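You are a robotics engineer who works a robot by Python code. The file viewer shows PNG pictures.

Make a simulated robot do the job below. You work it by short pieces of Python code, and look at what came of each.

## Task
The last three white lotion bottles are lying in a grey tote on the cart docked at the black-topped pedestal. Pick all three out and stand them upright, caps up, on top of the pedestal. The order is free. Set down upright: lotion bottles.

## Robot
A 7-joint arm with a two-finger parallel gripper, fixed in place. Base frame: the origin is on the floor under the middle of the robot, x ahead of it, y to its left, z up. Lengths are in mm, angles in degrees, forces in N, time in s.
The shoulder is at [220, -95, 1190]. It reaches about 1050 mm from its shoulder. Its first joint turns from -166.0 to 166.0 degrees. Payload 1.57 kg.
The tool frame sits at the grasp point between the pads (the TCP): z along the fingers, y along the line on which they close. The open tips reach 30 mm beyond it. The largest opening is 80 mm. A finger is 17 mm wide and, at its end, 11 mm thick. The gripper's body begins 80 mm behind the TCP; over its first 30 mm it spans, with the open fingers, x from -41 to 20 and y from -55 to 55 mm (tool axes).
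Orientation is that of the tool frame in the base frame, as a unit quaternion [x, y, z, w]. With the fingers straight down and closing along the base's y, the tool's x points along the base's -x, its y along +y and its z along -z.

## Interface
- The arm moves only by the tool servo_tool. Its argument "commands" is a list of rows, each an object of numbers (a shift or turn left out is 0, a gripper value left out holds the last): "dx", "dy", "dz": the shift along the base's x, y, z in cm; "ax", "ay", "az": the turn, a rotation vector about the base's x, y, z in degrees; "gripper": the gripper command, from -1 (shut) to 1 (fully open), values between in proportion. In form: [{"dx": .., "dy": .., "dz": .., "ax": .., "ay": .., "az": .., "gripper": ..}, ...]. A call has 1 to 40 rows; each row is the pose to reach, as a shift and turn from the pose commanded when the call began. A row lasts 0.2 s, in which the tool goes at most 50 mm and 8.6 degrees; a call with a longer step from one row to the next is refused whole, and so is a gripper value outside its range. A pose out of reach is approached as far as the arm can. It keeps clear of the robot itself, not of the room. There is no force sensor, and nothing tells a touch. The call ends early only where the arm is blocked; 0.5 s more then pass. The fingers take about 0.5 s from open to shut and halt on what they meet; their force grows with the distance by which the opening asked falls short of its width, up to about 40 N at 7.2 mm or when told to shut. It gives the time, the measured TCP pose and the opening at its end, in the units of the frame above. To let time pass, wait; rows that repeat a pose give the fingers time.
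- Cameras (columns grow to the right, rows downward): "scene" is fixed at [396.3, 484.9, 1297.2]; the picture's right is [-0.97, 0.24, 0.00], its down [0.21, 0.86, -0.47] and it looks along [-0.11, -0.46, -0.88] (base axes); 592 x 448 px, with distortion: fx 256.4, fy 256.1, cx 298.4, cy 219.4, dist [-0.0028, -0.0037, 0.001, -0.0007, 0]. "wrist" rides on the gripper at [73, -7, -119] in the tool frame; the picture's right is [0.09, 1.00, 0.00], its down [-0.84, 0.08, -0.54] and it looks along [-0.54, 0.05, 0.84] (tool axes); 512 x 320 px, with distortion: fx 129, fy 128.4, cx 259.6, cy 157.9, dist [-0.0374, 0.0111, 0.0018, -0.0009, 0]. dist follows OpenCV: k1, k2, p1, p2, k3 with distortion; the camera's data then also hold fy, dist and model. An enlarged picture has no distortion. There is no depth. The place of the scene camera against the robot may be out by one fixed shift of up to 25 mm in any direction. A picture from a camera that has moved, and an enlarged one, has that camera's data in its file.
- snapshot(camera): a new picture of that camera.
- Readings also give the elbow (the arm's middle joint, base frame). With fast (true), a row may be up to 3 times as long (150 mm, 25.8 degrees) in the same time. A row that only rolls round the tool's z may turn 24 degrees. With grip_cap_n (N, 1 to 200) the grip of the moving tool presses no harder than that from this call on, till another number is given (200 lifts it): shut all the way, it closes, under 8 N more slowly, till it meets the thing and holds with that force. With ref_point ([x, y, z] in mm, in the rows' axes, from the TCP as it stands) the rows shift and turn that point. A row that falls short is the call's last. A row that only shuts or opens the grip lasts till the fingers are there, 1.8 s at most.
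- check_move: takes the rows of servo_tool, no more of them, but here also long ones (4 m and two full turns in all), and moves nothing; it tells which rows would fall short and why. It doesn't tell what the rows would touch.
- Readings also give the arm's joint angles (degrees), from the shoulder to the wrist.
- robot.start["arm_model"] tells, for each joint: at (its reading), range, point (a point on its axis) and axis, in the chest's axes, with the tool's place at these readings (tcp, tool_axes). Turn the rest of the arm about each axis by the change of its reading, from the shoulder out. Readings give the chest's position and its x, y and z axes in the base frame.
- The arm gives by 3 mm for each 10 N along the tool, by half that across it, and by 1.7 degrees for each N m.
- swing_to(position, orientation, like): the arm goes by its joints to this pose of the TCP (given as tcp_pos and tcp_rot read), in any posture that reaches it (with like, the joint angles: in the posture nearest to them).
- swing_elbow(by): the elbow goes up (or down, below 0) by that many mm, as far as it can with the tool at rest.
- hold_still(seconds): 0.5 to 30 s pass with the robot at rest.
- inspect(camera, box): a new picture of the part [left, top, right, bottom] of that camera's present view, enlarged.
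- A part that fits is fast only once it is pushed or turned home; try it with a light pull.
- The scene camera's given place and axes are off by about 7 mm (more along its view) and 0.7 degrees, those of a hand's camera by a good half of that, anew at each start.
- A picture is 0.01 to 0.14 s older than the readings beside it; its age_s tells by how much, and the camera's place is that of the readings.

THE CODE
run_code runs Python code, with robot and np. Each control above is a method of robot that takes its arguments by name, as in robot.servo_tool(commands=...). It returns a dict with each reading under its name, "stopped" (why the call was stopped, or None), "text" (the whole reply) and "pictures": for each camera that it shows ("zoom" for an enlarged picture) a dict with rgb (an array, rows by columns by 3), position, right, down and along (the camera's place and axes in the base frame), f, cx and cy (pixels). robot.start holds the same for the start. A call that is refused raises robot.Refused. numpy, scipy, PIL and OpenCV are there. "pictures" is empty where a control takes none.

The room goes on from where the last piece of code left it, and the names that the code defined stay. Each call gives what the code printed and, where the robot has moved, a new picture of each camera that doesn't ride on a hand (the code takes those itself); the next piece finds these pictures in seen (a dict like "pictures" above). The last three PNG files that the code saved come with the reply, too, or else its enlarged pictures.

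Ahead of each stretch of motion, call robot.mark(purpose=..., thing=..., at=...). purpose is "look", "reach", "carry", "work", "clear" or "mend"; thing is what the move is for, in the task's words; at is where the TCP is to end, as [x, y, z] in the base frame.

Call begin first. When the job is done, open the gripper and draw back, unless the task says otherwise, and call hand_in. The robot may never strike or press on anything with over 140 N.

Request:
begin()

```text
The code runs in /workdir/runs/start0.
t: 0.0
tcp_pos: [180.3, 378.3, 926.9]
tcp_rot: [-0.001, 1.0, 0.0, 0.001]
gripper_width: 80.1
joint angles: [-94.9, 39.1, -0.1, 121.0, -5.6, 22.9, 88.8]
elbow: [193.6, 210.5, 1501.2]
chest position: [221.4, 0.9, 1189.0]
chest axes: [[1.0, 0.0004, -0.0006], [-0.0004, 1.0, -0.0006], [0.0006, 0.0006, 1.0]]
at 0 s; pictures: scene
```

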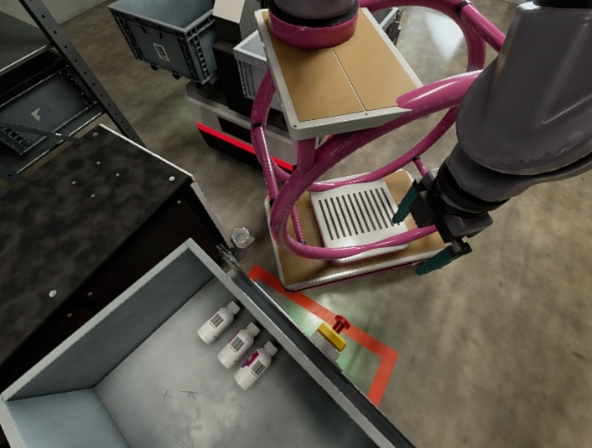

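```python
import pprint
s=robot.start
for k,v in s.items():
    if k!='pictures': print(k, v)
for k,v in s['pictures'].items():
    print(k,{a:b for a,b in v.items() if a!='rgb'})
from PIL import Image
r=robot.snapshot(camera='wrist')
print(r['text'])
for k,v in r['pictures'].items():
    print(k,{a:b for a,b in v.items() if a!='rgb'})
    Image.fromarray(v['rgb']).resize((1024,640),Image.LANCZOS).save('w0.png')
Image.fromarray(s['pictures']['scene']['rgb']).resize((1184,896),Image.LANCZOS).save('s0.png')
z=robot.inspect(camera='scene',box=[180,285,300,405])
print(z['text'])
for k,v in z['pictures'].items():
    print(k,{a:b for a,b in v.items() if a!='rgb'}, v['rgb'].shape)
    Image.fromarray(v['rgb']).save('z0.png')
```

```text
stopped None
text t: 0.0
tcp_pos: [180.3, 378.3, 926.9]
tcp_rot: [-0.001, 1.0, 0.0, 0.001]
gripper_width: 80.1
joint angles: [-94.9, 39.1, -0.1, 121.0, -5.6, 22.9, 88.8]
elbow: [193.6, 210.5, 1501.2]
chest position: [221.4, 0.9, 1189.0]
chest axes: [[1.0, 0.0004, -0.0006], [-0.0004, 1.0, -0.0006], [0.0006, 0.0006, 1.0]]
t 0.0
tcp_pos [180.3, 378.3, 926.9]
tcp_rot [-0.001, 1.0, 0.0, 0.001]
gripper_width 80.1
joint angles [-94.9, 39.1, -0.1, 121.0, -5.6, 22.9, 88.8]
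elbow [193.6, 210.5, 1501.2]
chest position [221.4, 0.9, 1189.0]
chest axes [[1.0, 0.0004, -0.0006], [-0.0004, 1.0, -0.0006], [0.0006, 0.0006, 1.0]]
arm_model {'at': [-94.93, 39.14, -0.12, 121.04, -5.56, 22.89, 88.82], 'range': [[-164.0, 164.0], [-84.0, 118.0], [-147.0, 147.0], [2.0, 147.0], [-164.0, 164.0], [-164.0, 164.0], [-172.0, 172.0]], 'point': [[-0.6, -95.6, -149.5], [-0.7, -95.7, 0.5], [-7.8, -13.8, 101.7], [-27.1, 208.7, 312.2], [-33.6, 288.5, 210.0], [-40.6, 377.2, -36.5], [-40.6, 377.3, -106.5]], 'axis': [[0.0006, 0.0006, -1.0], [-0.9963, -0.086, -0.0006], [-0.0547, 0.6284, 0.776], [-0.9964, -0.0843, -0.0019], [-0.0268, 0.3385, -0.9406], [-0.8655, 0.018, -0.5006], [0.0006, 0.0012, -1.0]], 'slides': [False, False, False, False, False, False, False], 'tcp': [-40.5, 377.5, -261.5], 'tool_axes': [[-1.0, -0.0005, -0.0006], [-0.0005, 1.0, 0.0012], [0.0006, 0.0012, -1.0]]}
scene {'position': array([ 396.3,  484.9, 1297.2]), 'right': array([-0.9707,  0.2404,  0.    ]), 'down': array([ 0.2123,  0.8574, -0.4687]), 'along': array([-0.1127, -0.455 , -0.8833]), 'f': 256.4, 'cx': 298.4, 'cy': 219.4, 'fy': 256.1, 'dist': array([-0.0028, -0.0037,  0.001 , -0.0007,  0.    ]), 'model': 'radial', 'age_s': 0.043}
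wrist {'position': array([ 108.9,  370.7, 1046.3]), 'right': array([-9.230e-02,  9.958e-01,  1.000e-04]), 'down': array([0.8372, 0.0775, 0.5414]), 'along': array([ 0.5392,  0.05  , -0.8407]), 'f': 129.0, 'cx': 259.6, 'cy': 157.9, 'fy': 128.4, 'dist': array([-0.0374,  0.0111,  0.0018, -0.0009,  0.    ]), 'model': 'radial', 'age_s': 0.044}
taken
wrist {'position': array([ 108.9,  370.7, 1046.3]), 'right': array([-9.230e-02,  9.958e-01,  1.000e-04]), 'down': array([0.8372, 0.0775, 0.5414]), 'along': array([ 0.5392,  0.05  , -0.8407]), 'f': 129.0, 'cx': 259.6, 'cy': 157.9, 'fy': 128.4, 'dist': array([-0.0374,  0.0111,  0.0018, -0.0009,  0.    ]), 'model': 'radial', 'age_s': 0.044}
3.74 times; it has an f, cx and cy of its own
zoom {'position': array([ 396.3,  484.9, 1297.2]), 'right': array([-0.9707,  0.2404,  0.    ]), 'down': array([ 0.2123,  0.8574, -0.4687]), 'along': array([-0.1127, -0.455 , -0.8833]), 'f': 959.2, 'cx': 514.4, 'cy': -245.4, 'age_s': 0.043} (450, 592, 3)
at 0 s; pictures: w0.png, s0.png, z0.png
```

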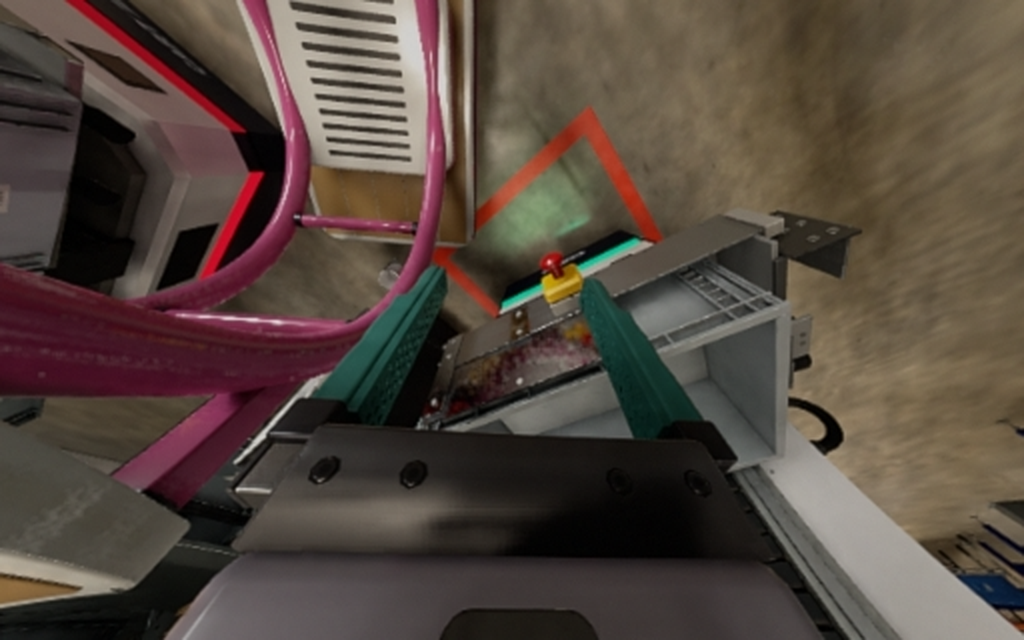

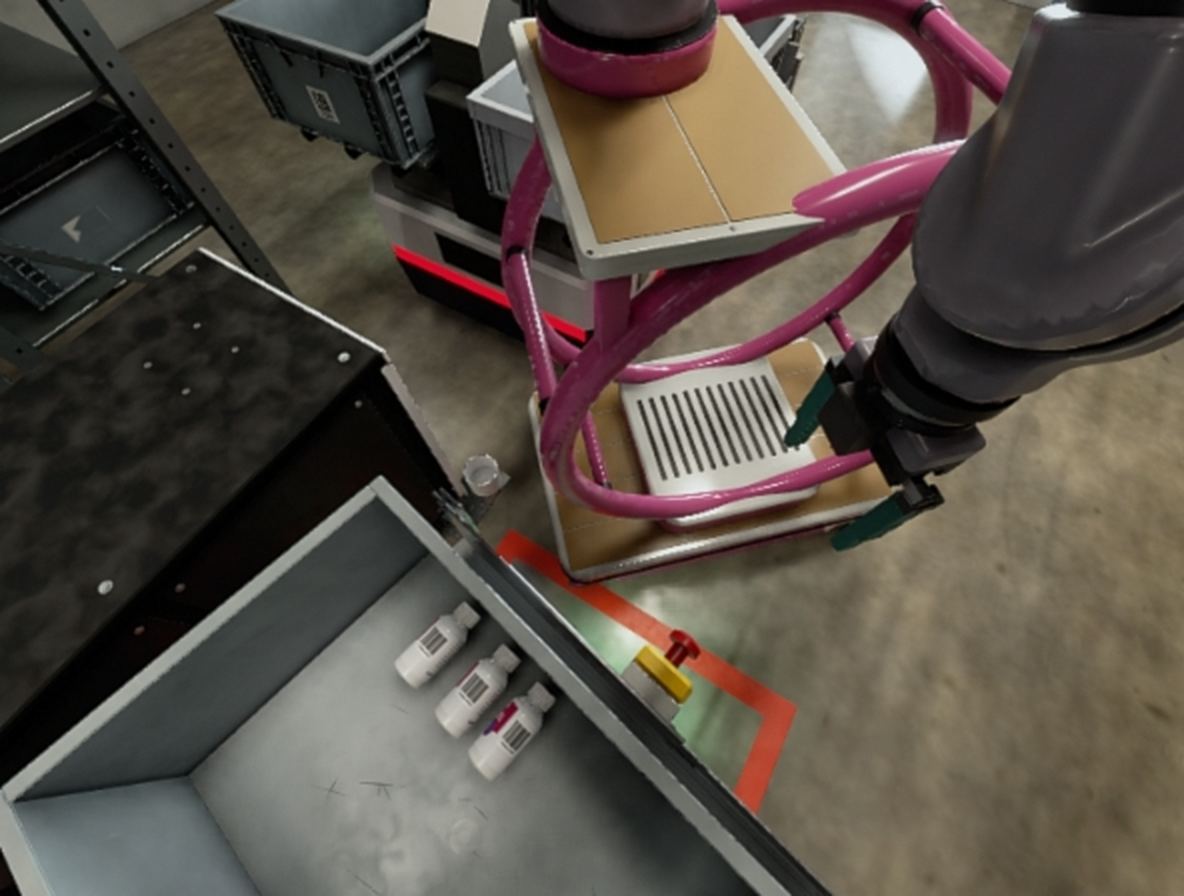

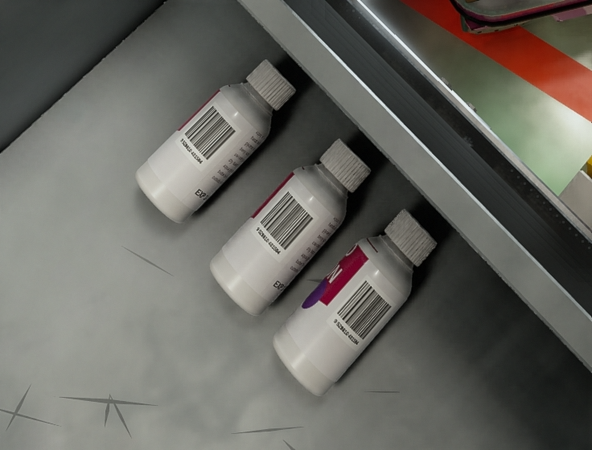

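```python
import cv2
def ray(p,u,v):
    if 'dist' in p and p.get('dist') is not None:
        K=np.array([[p['f'],0,p['cx']],[0,p.get('fy',p['f']),p['cy']],[0,0,1]])
        x,y=cv2.undistortPointsIter(np.array([[[u,v]]],float),K,np.array(p['dist'],float),None,None,(3,100,1e-9))[0,0]
    else:
        x=(u-p['cx'])/p['f'];y=(v-p['cy'])/p.get('fy',p['f'])
    d=np.array(p['right'])*x+np.array(p['down'])*y+np.array(p['along'])
    return np.array(p['position'],float),d/np.linalg.norm(d)
def atz(p,u,v,z):
    o,d=ray(p,u,v);return o+d*(z-o[2])/d[2]
def proj(p,X):
    X=np.atleast_2d(np.array(X,float))-p['position']
    c=np.stack([X@p['right'],X@p['down'],X@p['along']],1)
    K=np.array([[p['f'],0,p['cx']],[0,p.get('fy',p['f']),p['cy']],[0,0,1]])
    d=np.array(p['dist'],float) if p.get('dist') is not None else np.zeros(5)
    return cv2.projectPoints(c,np.zeros(3),np.zeros(3),K,d)[0][:,0]
def tri(obs):
    A=np.zeros((3,3));b=np.zeros(3);rs=[]
    for p,u,v in obs:
        o,d=ray(p,u,v);M=np.eye(3)-np.outer(d,d);A+=M;b+=M@o;rs.append((o,M))
    X=np.linalg.solve(A,b)
    return X,[round(np.linalg.norm(M@(X-o)),1) for o,M in rs]
def zoom(cam,box,name,sc=1.5):
    p=robot.inspect(camera=cam,box=box)['pictures']['zoom']
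    im=Image.fromarray(p['rgb'])
    im.save(name)
    return p
np.set_printoptions(precision=1,suppress=True)
S0=s['pictures']['scene'];W0=r['pictures']['wrist'];Z0=z['pictures']['zoom']
Wa=zoom('wrist',[195,40,445,240],'a.png')
Sa=zoom('scene',[160,160,420,420],'b.png')
Sb=zoom('scene',[0,100,260,420],'c.png')
print(Wa['rgb'].shape,Sa['rgb'].shape,Sb['rgb'].shape)
```

```text
(320, 512, 3) (450, 592, 3) (450, 592, 3)
at 0 s; pictures: a.png, b.png, c.png
```

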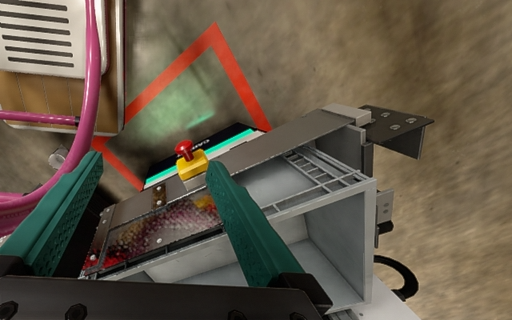

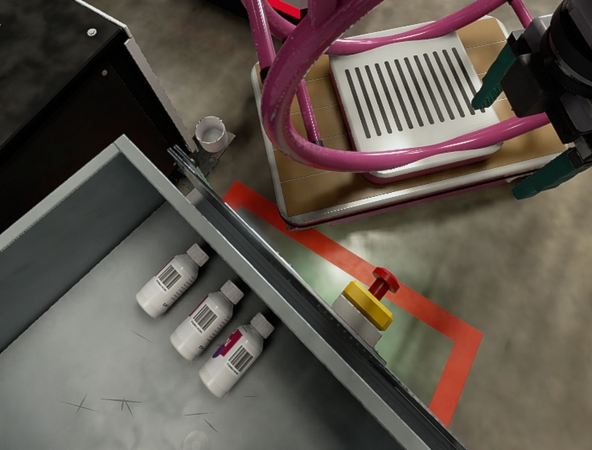

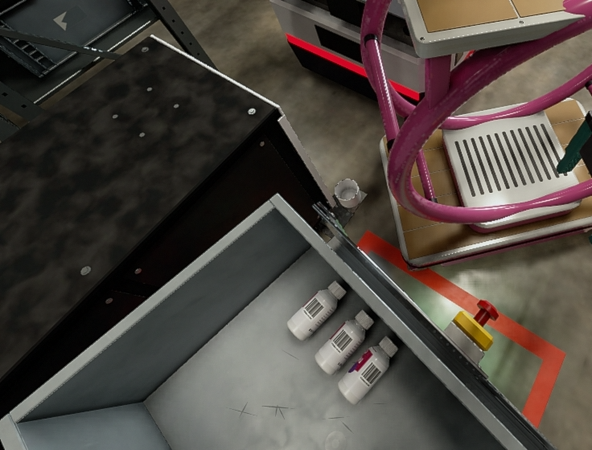

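```python
print('tape',tri([(S0,397.3,353.8),(W0,294.3,53)]))
print('tape on floor',atz(S0,397.3,353.8,0),atz(W0,294.3,53,0))
print('tape2',atz(S0,255.5,264.3,0),atz(W0,217,125,0))
print('estop',tri([(S0,341.3,321),(W0,275.5,131)]))
def plane(p,a,b):
    o,d1=ray(p,*a);_,d2=ray(p,*b);n=np.cross(d1,d2);return o,n/np.linalg.norm(n)
for zz in (650,700,750,800,850,900):
    print(zz,'scene rim',atz(S0,190,238,zz),atz(S0,395,447,zz),atz(S0,0,395,zz),'wrist',atz(W0,394,151.5,zz),atz(W0,240,208,zz), atz(W0,391,228,zz))
Wb=zoom('wrist',[300,100,420,240],'a.png')
Wc=zoom('wrist',[200,140,320,230],'b.png')
Sc=zoom('scene',[0,330,150,448],'c.png')
```

```text
tape (array([-50.6, 589.7, -43.1]), [np.float64(0.2), np.float64(0.2)])
tape on floor [-36.1 586.1   0. ] [-44.4 581.2   0. ]
tape2 [512.9  21.3   0. ] [486.3  49.6   0. ]
estop (array([271.8, 439.7, 607.8]), [np.float64(3.3), np.float64(3.3)])
650 scene rim [617.1 136.  650. ] [251.4 684.3 650. ] [1028.4  408.1  650. ] wrist [288.9 879.8 650. ] [664.4 325.6 650. ] [ 781.3 1212.6  650. ]
700 scene rim [600. 163. 700.] [262.6 668.9 700. ] [979.6 414.  700. ] wrist [266.2 815.6 700. ] [594.3 331.3 700. ] [ 696.5 1106.4  700. ]
750 scene rim [583.  189.9 750. ] [273.8 653.5 750. ] [930.8 420.  750. ] wrist [243.5 751.3 750. ] [524.2 337.  750. ] [ 611.7 1000.2  750. ]
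800 scene rim [565.9 216.9 800. ] [285.  638.1 800. ] [881.9 425.9 800. ] wrist [220.8 687.1 800. ] [454.1 342.7 800. ] [526.8 894.  800. ]
850 scene rim [548.9 243.8 850. ] [296.2 622.7 850. ] [833.1 431.8 850. ] wrist [198.1 622.9 850. ] [384.  348.4 850. ] [442.  787.7 850. ]
900 scene rim [531.8 270.8 900. ] [307.4 607.3 900. ] [784.2 437.8 900. ] wrist [175.4 558.6 900. ] [314.  354.1 900. ] [357.1 681.5 900. ]
at 0 s; pictures: a.png, b.png, c.png
```

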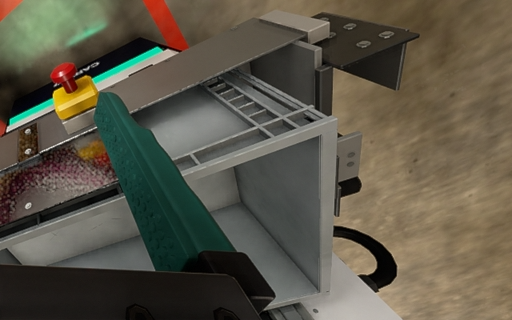

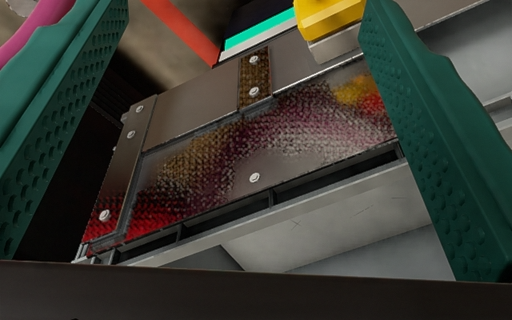

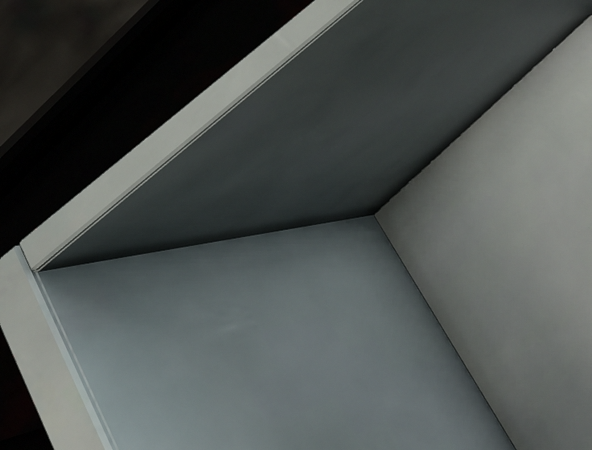

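```python
zr=779
top=atz(Sc,38,270,zr);print('inner top far corner',top, 'outer',atz(Sc,20,246,zr))
for zz in (500,520,540,560,580,600,620,640):
    print(zz,atz(Sc,374,214,zz),atz(S0,214,276,zz))
Sd=zoom('scene',[160,225,260,305],'a.png')
Se=zoom('scene',[190,292,290,396],'b.png')
Image.fromarray(Se['rgb']).resize((1184,900),Image.LANCZOS).save('b.png')
Sf=zoom('scene',[60,105,240,260],'c.png')
```

```text
inner top far corner [890.3 435.1 779. ] outer [900.8 423.3 779. ]
500 [934.1 429.8 500. ] [601.1 206.3 500. ]
520 [920.6 431.2 520. ] [595.9 213.3 520. ]
540 [907.1 432.5 540. ] [590.8 220.3 540. ]
560 [893.6 433.9 560. ] [585.7 227.3 560. ]
580 [880.1 435.3 580. ] [580.5 234.3 580. ]
600 [866.6 436.7 600. ] [575.4 241.3 600. ]
620 [853.1 438.1 620. ] [570.3 248.3 620. ]
640 [839.6 439.5 640. ] [565.1 255.3 640. ]
at 0 s; pictures: a.png, b.png, c.png
```

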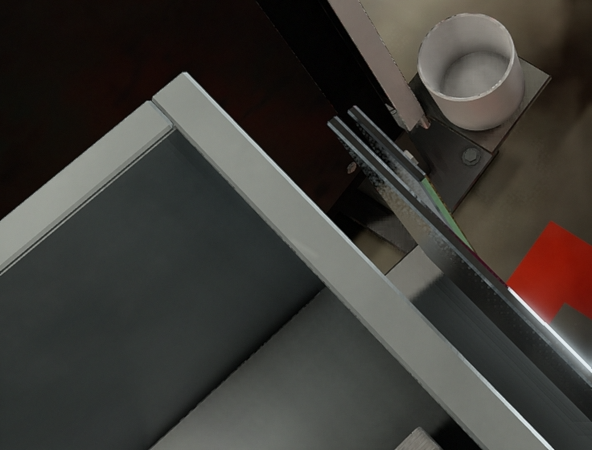

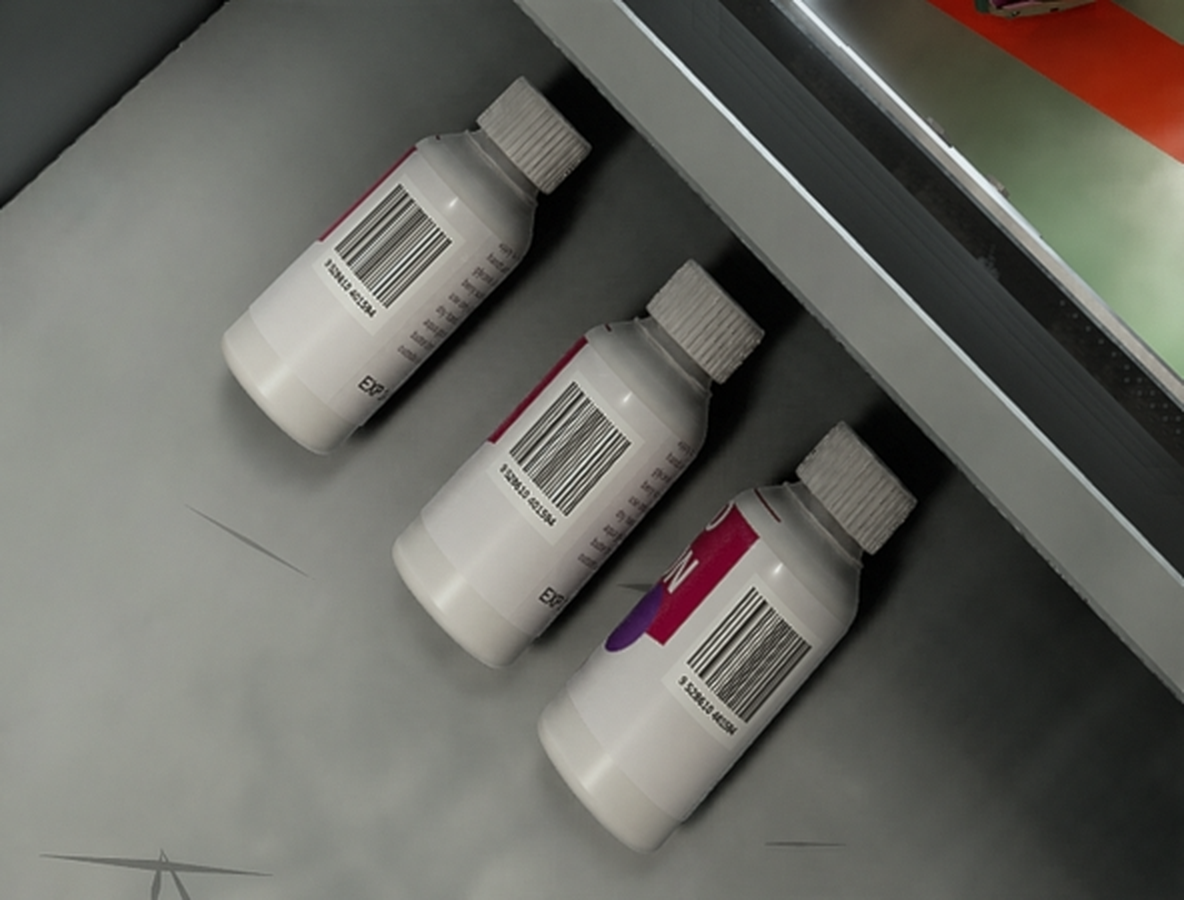

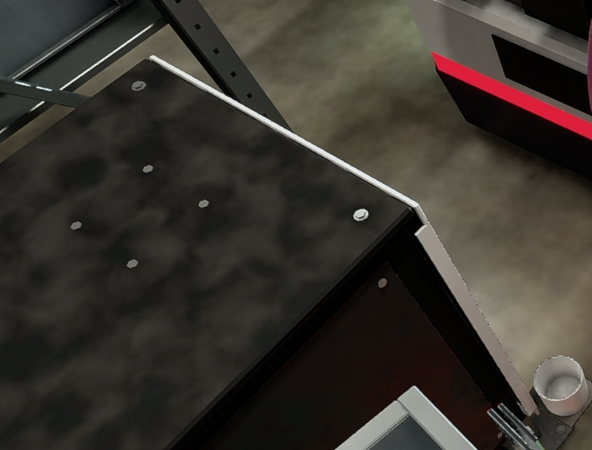

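```python
def h(u,v): return (u/2-0.25,v/2-0.25)
B={1:dict(cap=[(523,77),(592,147)],body=[(222,345),(330,452)],side=[(330,228),(440,345)]),
   2:dict(cap=[(692,259),(765,334)],body=[(393,553),(505,668)]),
   3:dict(cap=[(842,421),(917,503)],body=[(538,728),(652,853)])}
zb=586
for k,b in B.items():
    c=[atz(Se,*h(*q),zb) for q in b['cap']];d=[atz(Se,*h(*q),zb) for q in b['body']]
    C=(c[0]+c[1])/2;D=(d[0]+d[1])/2
    print(k,'cap',C,'w',np.linalg.norm(c[0]-c[1]),'bottom',D,'w',np.linalg.norm(d[0]-d[1]),'len',np.linalg.norm(C-D),'ang',np.degrees(np.arctan2(*(C-D)[1::-1])))
print('rim inner',atz(Sd,176,127,zr),atz(Sd,481,449,zr),'outer',atz(Sd,186,72,zr),atz(Sd,555,449,zr))
print('rim inner',atz(Se,*h(513,0),zr),atz(Se,*h(1184,703),zr))
for zz in (700,750,800,850,900,950):
    print(zz,'ped corners',atz(Sf,412,207,zz),atz(Sf,150,58,zz),atz(S0,0,353,zz),'bolts',atz(Sf,361,214,zz),atz(Sf,138,86,zz),atz(S0,52.5,293.5,zz))
for zz in (0,50,100,200):print(zz,atz(Sf,535,413,zz))
```

```text
1 cap [529.3 329.2 586. ] w 31.522403534673952 bottom [619.5 389.6 586. ] w 46.20306898269857 len 108.625693391979 ang -146.20046702525138
2 cap [486.7 394.1 586. ] w 31.201549614465666 bottom [576.3 456.  586. ] w 45.13715923215709 len 108.87423063928154 ang -145.40052713241744
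3 cap [451.7 448.4 586. ] w 31.00996234232777 bottom [542.4 508.3 586. ] w 44.46783680358612 len 108.71398630521163 ang -146.55163315644432
rim inner [577.  227.8 779. ] [480.1 374.4 779. ] outer [572.1 205.2 779. ] [455.2 380.6 779. ]
rim inner [499.9 344.3 779. ] [385.8 515.7 779. ]
700 ped corners [591.9 -38.2 700. ] [ 871.8 -325.2  700. ] [999.6 333.4 700. ] bolts [641.9 -41.5 700. ] [ 879.7 -281.9  700. ] [914.  228.2 700. ]
750 ped corners [575.6   5.6 750. ] [ 832.  -257.4  750. ] [949.1 346.1 750. ] bolts [621.3   2.5 750. ] [ 839.2 -217.7  750. ] [870.7 249.7 750. ]
800 ped corners [559.2  49.4 800. ] [ 792.1 -189.6  800. ] [898.6 358.8 800. ] bolts [600.7  46.6 800. ] [ 798.8 -153.5  800. ] [827.3 271.2 800. ]
850 ped corners [542.8  93.2 850. ] [ 752.3 -121.7  850. ] [848.1 371.5 850. ] bolts [580.2  90.7 850. ] [758.3 -89.3 850. ] [784.  292.7 850. ]
900 ped corners [526.4 137.  900. ] [712.5 -53.9 900. ] [797.5 384.2 900. ] bolts [559.6 134.8 900. ] [717.8 -25.1 900. ] [740.6 314.1 900. ]
950 ped corners [510.  180.8 950. ] [672.7  13.9 950. ] [747.  396.8 950. ] bolts [539.1 178.8 950. ] [677.3  39.1 950. ] [697.3 335.6 950. ]
0 [ 619.7 -105.     0. ]
50 [611.1 -82.3  50. ]
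100 [602.5 -59.5 100. ]
200 [585.2 -14.  200. ]
at 0 s; pictures: none, as the robot has not moved
```

```python
from scipy.spatial.transform import Rotation as Rot
from PIL import ImageDraw
Sg=zoom('scene',[380,130,540,290],'a.png')
def toolpts(pos,R,P): return np.array(pos)+np.array(P,float)@R.T
R0=Rot.from_quat(s['tcp_rot']).as_matrix();p0=np.array(s['tcp_pos'])
im=Image.fromarray(Sg['rgb']).resize((1184,900),Image.LANCZOS);d=ImageDraw.Draw(im)
P=[[0,40,30],[0,-40,30],[0,0,0],[73,-7,-119],[0,0,-225],[0,0,-155]]+[[x,y,zz] for x in(-41,20) for y in(-55,55) for zz in(-80,-110)]
for q,(u_,v_) in zip(P,proj(Sg,toolpts(p0,R0,P))*2+.5):
    d.ellipse([u_-3,v_-3,u_+3,v_+3],fill='red');d.text((u_+4,v_),str(q),fill='yellow')
im.save('a.png')
Sh=zoom('scene',[400,0,592,240],'b.png')
Image.fromarray(Sh['rgb']).resize((1184,900),Image.LANCZOS).save('b.png')
am=s['arm_model'];CH=np.array(s['chest position']);CA=np.array(s['chest axes']).T
def fk(q,full=False):
    T=np.eye(4);pts=[];axs=[]
    for i in range(7):
        a=np.array(am['axis'][i]);a=a/np.linalg.norm(a);c=np.array(am['point'][i])
        pts.append(CH+CA@(T[:3,:3]@c+T[:3,3]));axs.append(CA@T[:3,:3]@a)
        Ri=Rot.from_rotvec(a*np.radians(q[i]-am['at'][i])).as_matrix()
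        M=np.eye(4);M[:3,:3]=Ri;M[:3,3]=c-Ri@c;T=T@M
    p=CH+CA@(T[:3,:3]@np.array(am['tcp'])+T[:3,3]);R=CA@T[:3,:3]@np.array(am['tool_axes']).T
    return (p,R,np.array(pts),np.array(axs)) if full else (p,R)
print(fk(s['joint angles'],True))
```

```text
(array([180.7, 378.8, 927.7]), array([[-1., -0., -0.],
       [-0.,  1.,  0.],
       [ 0.,  0., -1.]]), array([[ 220.7,  -94.8, 1039.6],
       [ 220.7,  -94.8, 1189.6],
       [ 213.7,  -12.9, 1290.8],
       [ 194.6,  209.6, 1501.3],
       [ 188. ,  289.5, 1399.2],
       [ 180.7,  378.3, 1152.7],
       [ 180.7,  378.5, 1082.7]]), array([[-0. ,  0. , -1. ],
       [-1. , -0.1,  0. ],
       [-0.1,  0.6,  0.8],
       [-1. , -0.1, -0. ],
       [-0. ,  0.3, -0.9],
       [-0.9,  0. , -0.5],
       [-0. ,  0. , -1. ]]))
at 0 s; pictures: a.png, b.png
```

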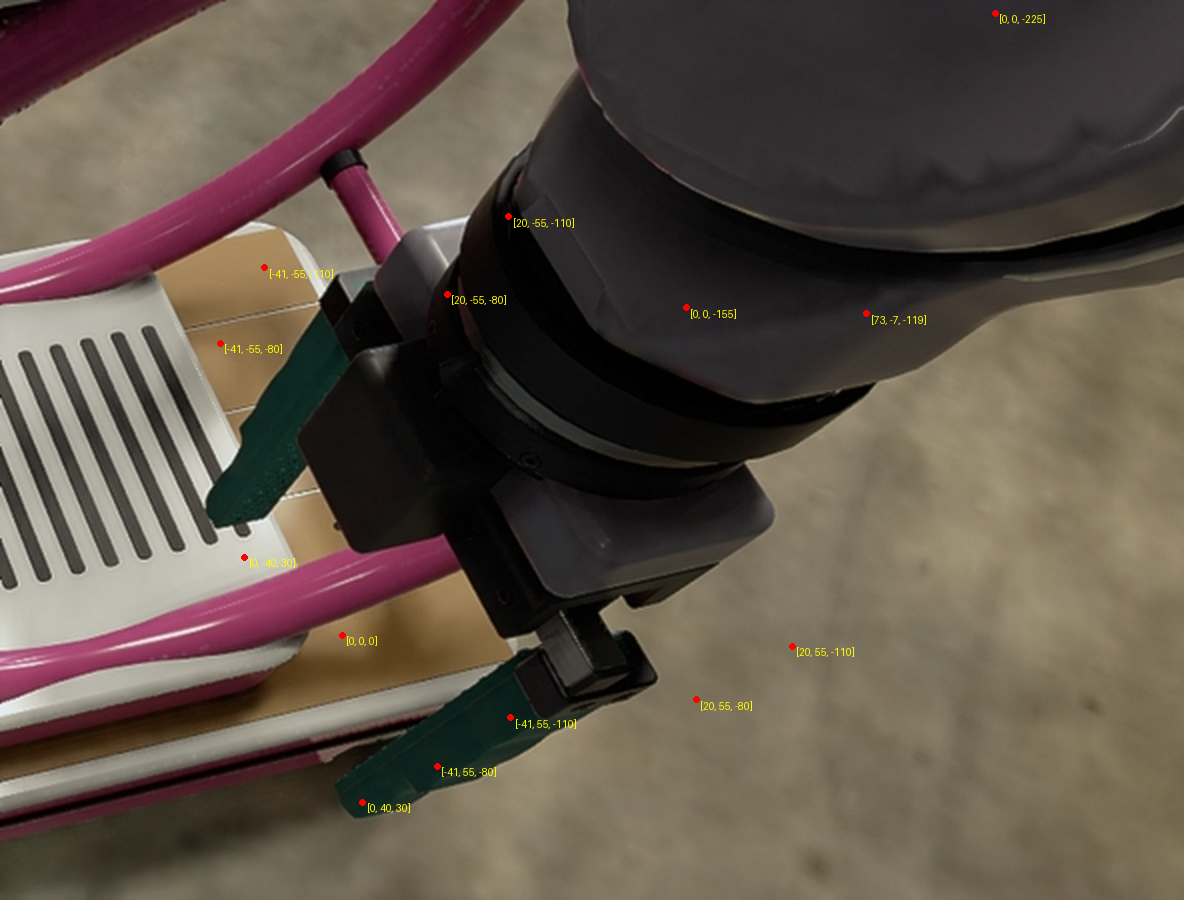

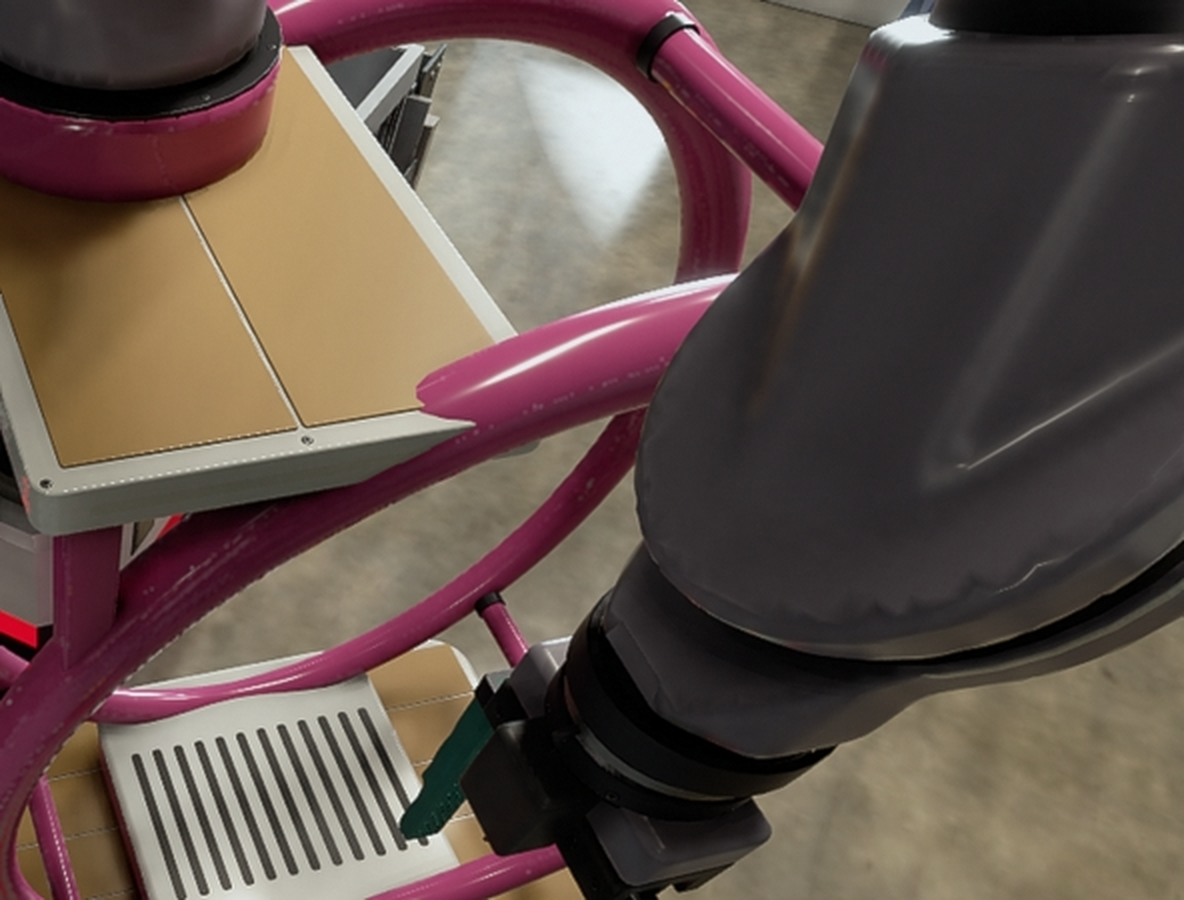

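```python
from scipy.optimize import least_squares
ang=np.radians(33.7);U=np.array([np.cos(ang),np.sin(ang),0]);V=np.array([-np.sin(ang),np.cos(ang),0]);Zv=np.array([0,0,1.])
def frame(x,z):
    z=np.array(z,float);z/=np.linalg.norm(z);x=np.array(x,float);x=x-z*(x@z);x/=np.linalg.norm(x);return np.stack([x,np.cross(z,x),z],1)
def uv(u,v,z): return U*u+V*v+Zv*z
def touv(X): X=np.array(X);return np.array([X@U,X@V,X[2]])
def ik(p,R,q0,w3=0.3,q3=0):
    def f(q):
        pp,RR=fk(q);return np.r_[pp-p,Rot.from_matrix(RR@R.T).as_rotvec()*300,(q[2]-q3)*w3]
    o=least_squares(f,q0);return o.x,np.linalg.norm(o.fun[:6])
def track(poses,q,n=8,verbose=True):
    p,R=fk(q)
    for (p1,R1) in poses:
        rv=Rot.from_matrix(R1@R.T).as_rotvec()
        for t in np.linspace(0,1,n+1)[1:]:
            q,e=ik(p+(p1-p)*t,Rot.from_rotvec(rv*t).as_matrix()@R,q)
        if verbose: print(q,round(e,1))
        p,R=p1,R1
    return q
q0=np.array(s['joint angles'])
pk=uv(682,30,590)
def lean(phi): return frame(-U, -Zv*np.cos(np.radians(phi))-U*np.sin(np.radians(phi)))
print('B');track([(pk+[0,0,280],lean(10)),(pk,lean(10)),(pk+[0,0,300],lean(10)),(uv(560,-300,900),frame(V,-Zv+U*0.3)),(uv(510,-600,780),frame(Zv,U+0.17*Zv)),(uv(510,-600,680),frame(Zv,U+0.17*Zv))],q0)
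print('B -v');track([(pk+[0,0,280],lean(10)),(uv(600,-480,900),frame(Zv,-V+0.17*Zv)),(uv(600,-480,680),frame(Zv,-V+0.17*Zv))],q0)
print('A');track([(pk+[0,0,280],frame(V,-Zv)),(pk+[0,0,280],frame(U,-Zv)),(pk,frame(U,-Zv)),(pk+[0,0,300],frame(U,-Zv)),(uv(560,-300,900),frame(V,-Zv)),(uv(510,-600,780),frame(-Zv,U)),(uv(510,-600,680),frame(-Zv,U))],q0)
print('A2');track([(pk+[0,0,280],frame(-V,-Zv)),(pk+[0,0,280],frame(U,-Zv)),(pk,frame(U,-Zv)),(pk+[0,0,300],frame(U,-Zv)),(uv(560,-300,900),frame(V,-Zv)),(uv(510,-600,780),frame(-Zv,U)),(uv(510,-600,680),frame(-Zv,U))],q0)
print('A -v');track([(pk+[0,0,280],frame(V,-Zv)),(pk+[0,0,280],frame(U,-Zv)),(uv(600,-480,900),frame(-Zv,-V)),(uv(600,-480,680),frame(-Zv,-V))],q0)
```

```text
B
[-55.1  57.2  -0.   89.3  -7.8  50.    4.1] 0.0
[-55.1  90.7   0.   64.3  -3.9  40.    5.5] 0.0
[-55.1  55.2  -0.   89.9  -8.4  51.7   3.8] 0.0
[-18.5  39.9  -0.  136.1 156.5  14.8 -89. ] 0.0
[ 34.8  92.5  -0.   94.   64.8 127.7 -51.8] 0.0
[ 34.8 106.2  -0.   76.4  67.  125.4 -46.6] 0.0
B -v
[-55.1  57.2  -0.   89.3  -7.8  50.    4.1] 0.0
[ -26.8   77.     0.   103.1 -140.1  123.9  -43.1] 0.0
[ -26.8  107.     0.    68.8 -140.2  123.   -46.9] 0.0
A
[-56.5  54.    0.   97.   -8.6  33.6 104.2] 0.0
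[-56.5  54.   -0.   97.   -8.6  33.6 194.2] 0.0
[-56.5  87.6  -0.   73.7  -5.4  21.6 197.3] 0.0
[-56.5  51.8   0.   97.6  -9.1  35.4 193.7] 0.0
[-20.7  40.9  -0.  126.3  -3.7  14.8  73.3] 0.0
[  35.2   87.6   -0.    99.7  -31.8 -113.2   30.4] 0.0
[  35.2  100.9    0.    83.8  -32.4 -111.9   32.1] 0.0
A2
[-56.5  54.    0.   97.   -8.6  33.6 -75.8] 0.0
[ -56.5   54.    -0.    97.    -8.6   33.6 -165.8] 0.0
[ -56.5   87.6   -0.    73.7   -5.4   21.6 -162.7] 0.0
[ -56.5   51.8    0.    97.6   -9.1   35.4 -166.3] 0.0
[ -20.7   40.9   -0.   126.3   -3.7   14.8 -286.7] 0.0
[  35.2   87.6   -0.    99.7  -31.8 -113.2 -329.6] 0.0
[  35.2  100.9    0.    83.8  -32.4 -111.9 -327.9] 0.0
A -v
[-56.5  54.    0.   97.   -8.6  33.6 104.2] 0.0
[-56.5  54.   -0.   97.   -8.6  33.6 194.2] 0.0
[ -27.1   72.1    0.   107.1 -131.7  109.4  144. ] 0.0
[ -27.1  101.4    0.    76.6 -131.6  109.2  142.9] 0.0
at 0 s; pictures: none, as the robot has not moved
```

```python
from scipy.interpolate import CubicSpline, PchipInterpolator
from scipy.spatial.transform import RotationSpline, Slerp
cmd={'p':np.array(s['tcp_pos'],float),'R':Rot.from_quat(s['tcp_rot']).as_matrix(),'g':1.0}
def gw(w): return float(np.clip(w/40-1,-1,1))
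def mkpath(way,vmax=42,wmax=7.5,start=None,ease=True):
    p0_,R0_=(cmd['p'],cmd['R']) if start is None else start
    Ps=np.array([p0_]+[w[0] for w in way],float);Rs=Rot.from_matrix(np.array([R0_]+[w[1] for w in way]))
    seg=np.maximum(np.linalg.norm(np.diff(Ps,axis=0),axis=1)/vmax,np.degrees((Rs[1:]*Rs[:-1].inv()).magnitude())/wmax)
    T=np.r_[0,np.cumsum(np.maximum(seg,1e-3))]
    tt=np.linspace(0,T[-1],600)
    if len(way)>1:
        Q=np.stack([Ps@U,Ps@V,Ps[:,2]],1);Qd=PchipInterpolator(T,Q)(tt);Pd=Qd[:,:1]*U+Qd[:,1:2]*V+Qd[:,2:]*Zv
        qs=Rs.as_quat()
        for i in range(1,len(qs)):
            if qs[i]@qs[i-1]<0: qs[i]*=-1
        Rd=Rot.from_quat(PchipInterpolator(T,qs)(tt))
    else:
        Pd=Ps[0]+(Ps[1]-Ps[0])*(tt/T[-1])[:,None];Rd=Slerp(T,Rs)(tt)
    ds=np.maximum(np.linalg.norm(np.diff(Pd,axis=0),axis=1)/vmax,np.degrees((Rd[1:]*Rd[:-1].inv()).magnitude())/wmax)
    Sx=np.r_[0,np.cumsum(ds+1e-9)];L=Sx[-1]
    n=max(1,int(np.ceil(L+(1.2 if ease and L>1 else 0))))
    w=np.ones(n)
    if ease and n>=3: w[0]=0.5;w[-1]=0.35
    ss=np.cumsum(w)/w.sum()*L
    ti=np.interp(ss,Sx,tt)
    Pn=np.stack([np.interp(ti,tt,Pd[:,k]) for k in range(3)],1);Rn=Slerp(tt,Rd)(np.clip(ti,0,tt[-1])).as_matrix()
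    return list(zip(Pn,Rn))
def torows(path,g=None,start=None):
    p0_,R0_=(cmd['p'],cmd['R']) if start is None else start
    rows=[]
    for i,(p,R) in enumerate(path):
        d=(p-p0_)/10;a=np.degrees(Rot.from_matrix(R@R0_.T).as_rotvec())
        row=dict(dx=float(d[0]),dy=float(d[1]),dz=float(d[2]),ax=float(a[0]),ay=float(a[1]),az=float(a[2]))
        if g is not None: row['gripper']=float(g[i] if hasattr(g,'__len__') else g)
        rows.append(row)
    return rows
last=None
def run(path,g=None,**kw):
    global last
    r=robot.servo_tool(commands=torows(path,g),**kw);last=r
    cmd['p'],cmd['R']=path[-1]
    Rm=Rot.from_quat(r['tcp_rot']).as_matrix()
    print('t',r['t'],'rows',len(path),'stopped',r['stopped'],'uvz',touv(r['tcp_pos']),'err',np.array(r['tcp_pos'])-cmd['p'],np.degrees(Rot.from_matrix(Rm@cmd['R'].T).as_rotvec()),'w',r['gripper_width'],'q',r['joint angles'])
    return r
def go(way,g=None,vmax=42,wmax=7.5,**kw): return run(mkpath(way,vmax,wmax),g,**kw)
def snap(cam,name=None,sc=2):
    r=robot.snapshot(camera=cam);p=r['pictures'][cam]
    if name: Image.fromarray(p['rgb']).resize((p['rgb'].shape[1]*sc,p['rgb'].shape[0]*sc),Image.LANCZOS).save(name)
    return p
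w1=np.array([440,360,915.]);R1=Rot.from_euler('z',24,degrees=True).as_matrix()@frame([-1,0,0],-Zv)
pa=mkpath([(w1,R1)])
print(robot.check_move(commands=torows(pa))['text'])
robot.mark(purpose='reach',thing='lotion bottle',at=[585,366,598])
r=run(pa,gw(64))
W1=snap('wrist','a.png');S1=snap('scene','b.png')
```

```text
every row is in reach
t 2.8 rows 8 stopped None uvz [567.6  56.6 916. ] err [0.8 2.  1. ] [-0.   0.1  0. ] w 64.1 q [-57.9, 42.7, 7.9, 115.5, -20.4, 26.4, 45.6]
at 3 s; pictures: scene, a.png, b.png
```

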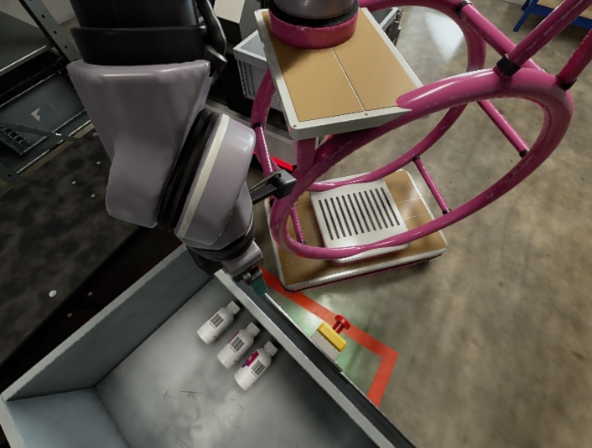

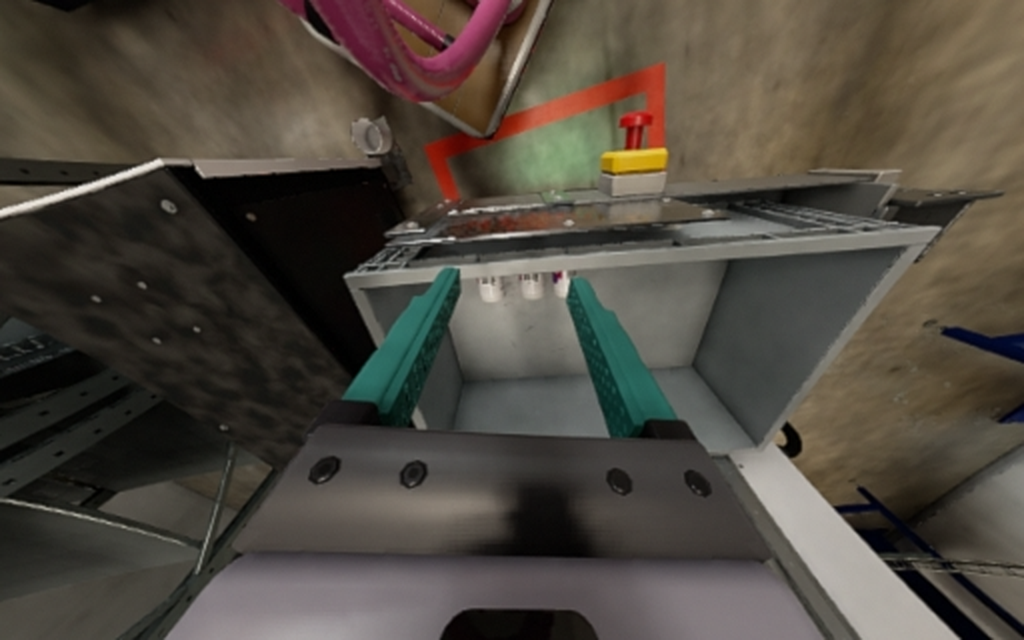

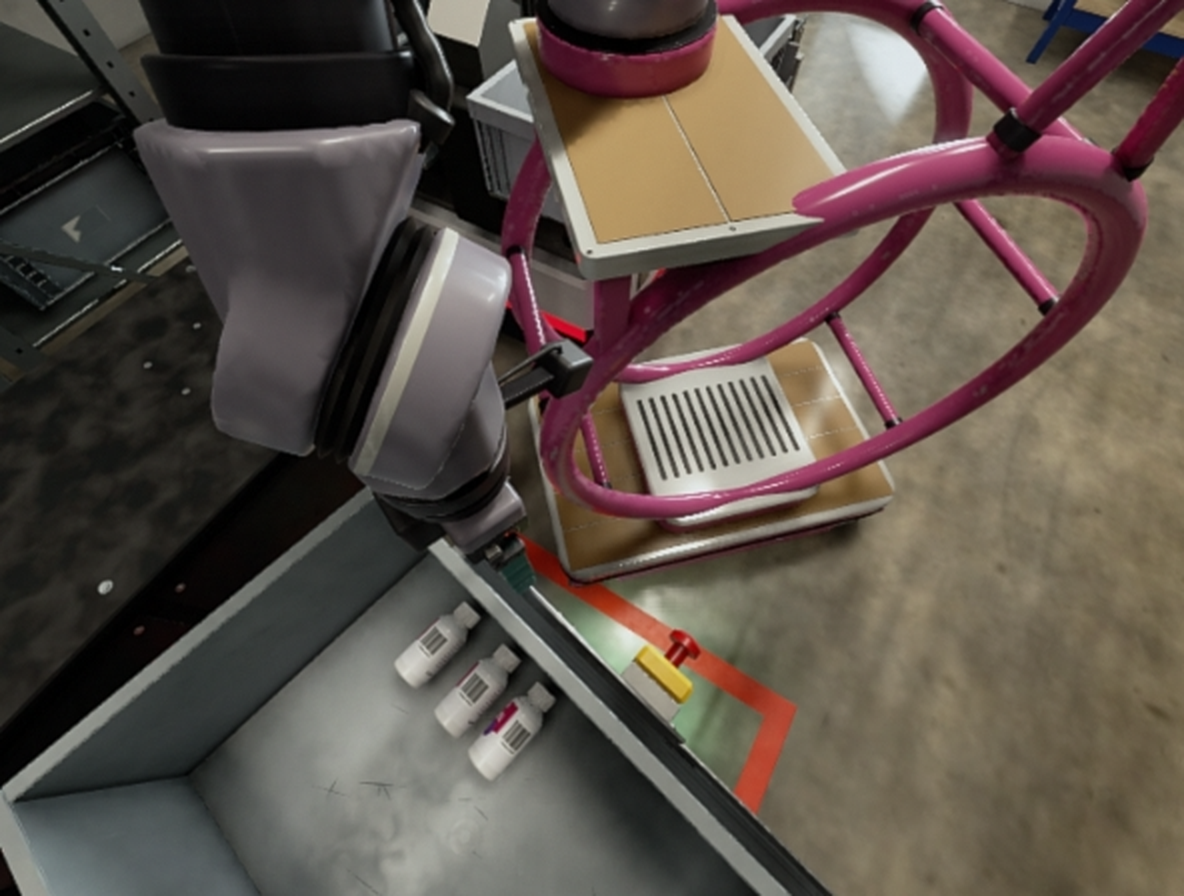

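```python
def zoom2(cam,box,name,sc=2):
    p=robot.inspect(camera=cam,box=box)['pictures']['zoom']
    im=Image.fromarray(p['rgb']);im=im.resize((im.width*sc,im.height*sc),Image.LANCZOS)
    if name: im.save(name)
    return p
def mark(p,name,P,labels=None,sc=2,col='red'):
    im=Image.fromarray(p['rgb']);im=im.resize((im.width*sc,im.height*sc),Image.LANCZOS);d=ImageDraw.Draw(im)
    for i,(u_,v_) in enumerate((proj(p,P)+.5)*sc-.5):
        d.ellipse([u_-3,v_-3,u_+3,v_+3],fill=col)
        if labels is not None: d.text((u_+4,v_),str(labels[i]),fill='yellow')
    im.save(name)
W1a=zoom2('wrist',[0,65,200,235],'a.png')
W1b=zoom2('wrist',[165,95,325,205],'b.png')
S1a=zoom2('scene',[170,150,330,310],None)
p1=np.array(r['tcp_pos']);R1m=Rot.from_quat(r['tcp_rot']).as_matrix();q1=r['joint angles']
P=[[0,32,30],[73,-7,-119],[90,-7,-119],[0,0,-225],[0,0,-155]]+[[x,y,zz] for x in(-41,20) for y in(55,) for zz in(-80,-110)]
mark(S1a,'c.png',toolpts(p1,R1m,P),P)
```

```text
at 3 s; pictures: a.png, b.png, c.png
```

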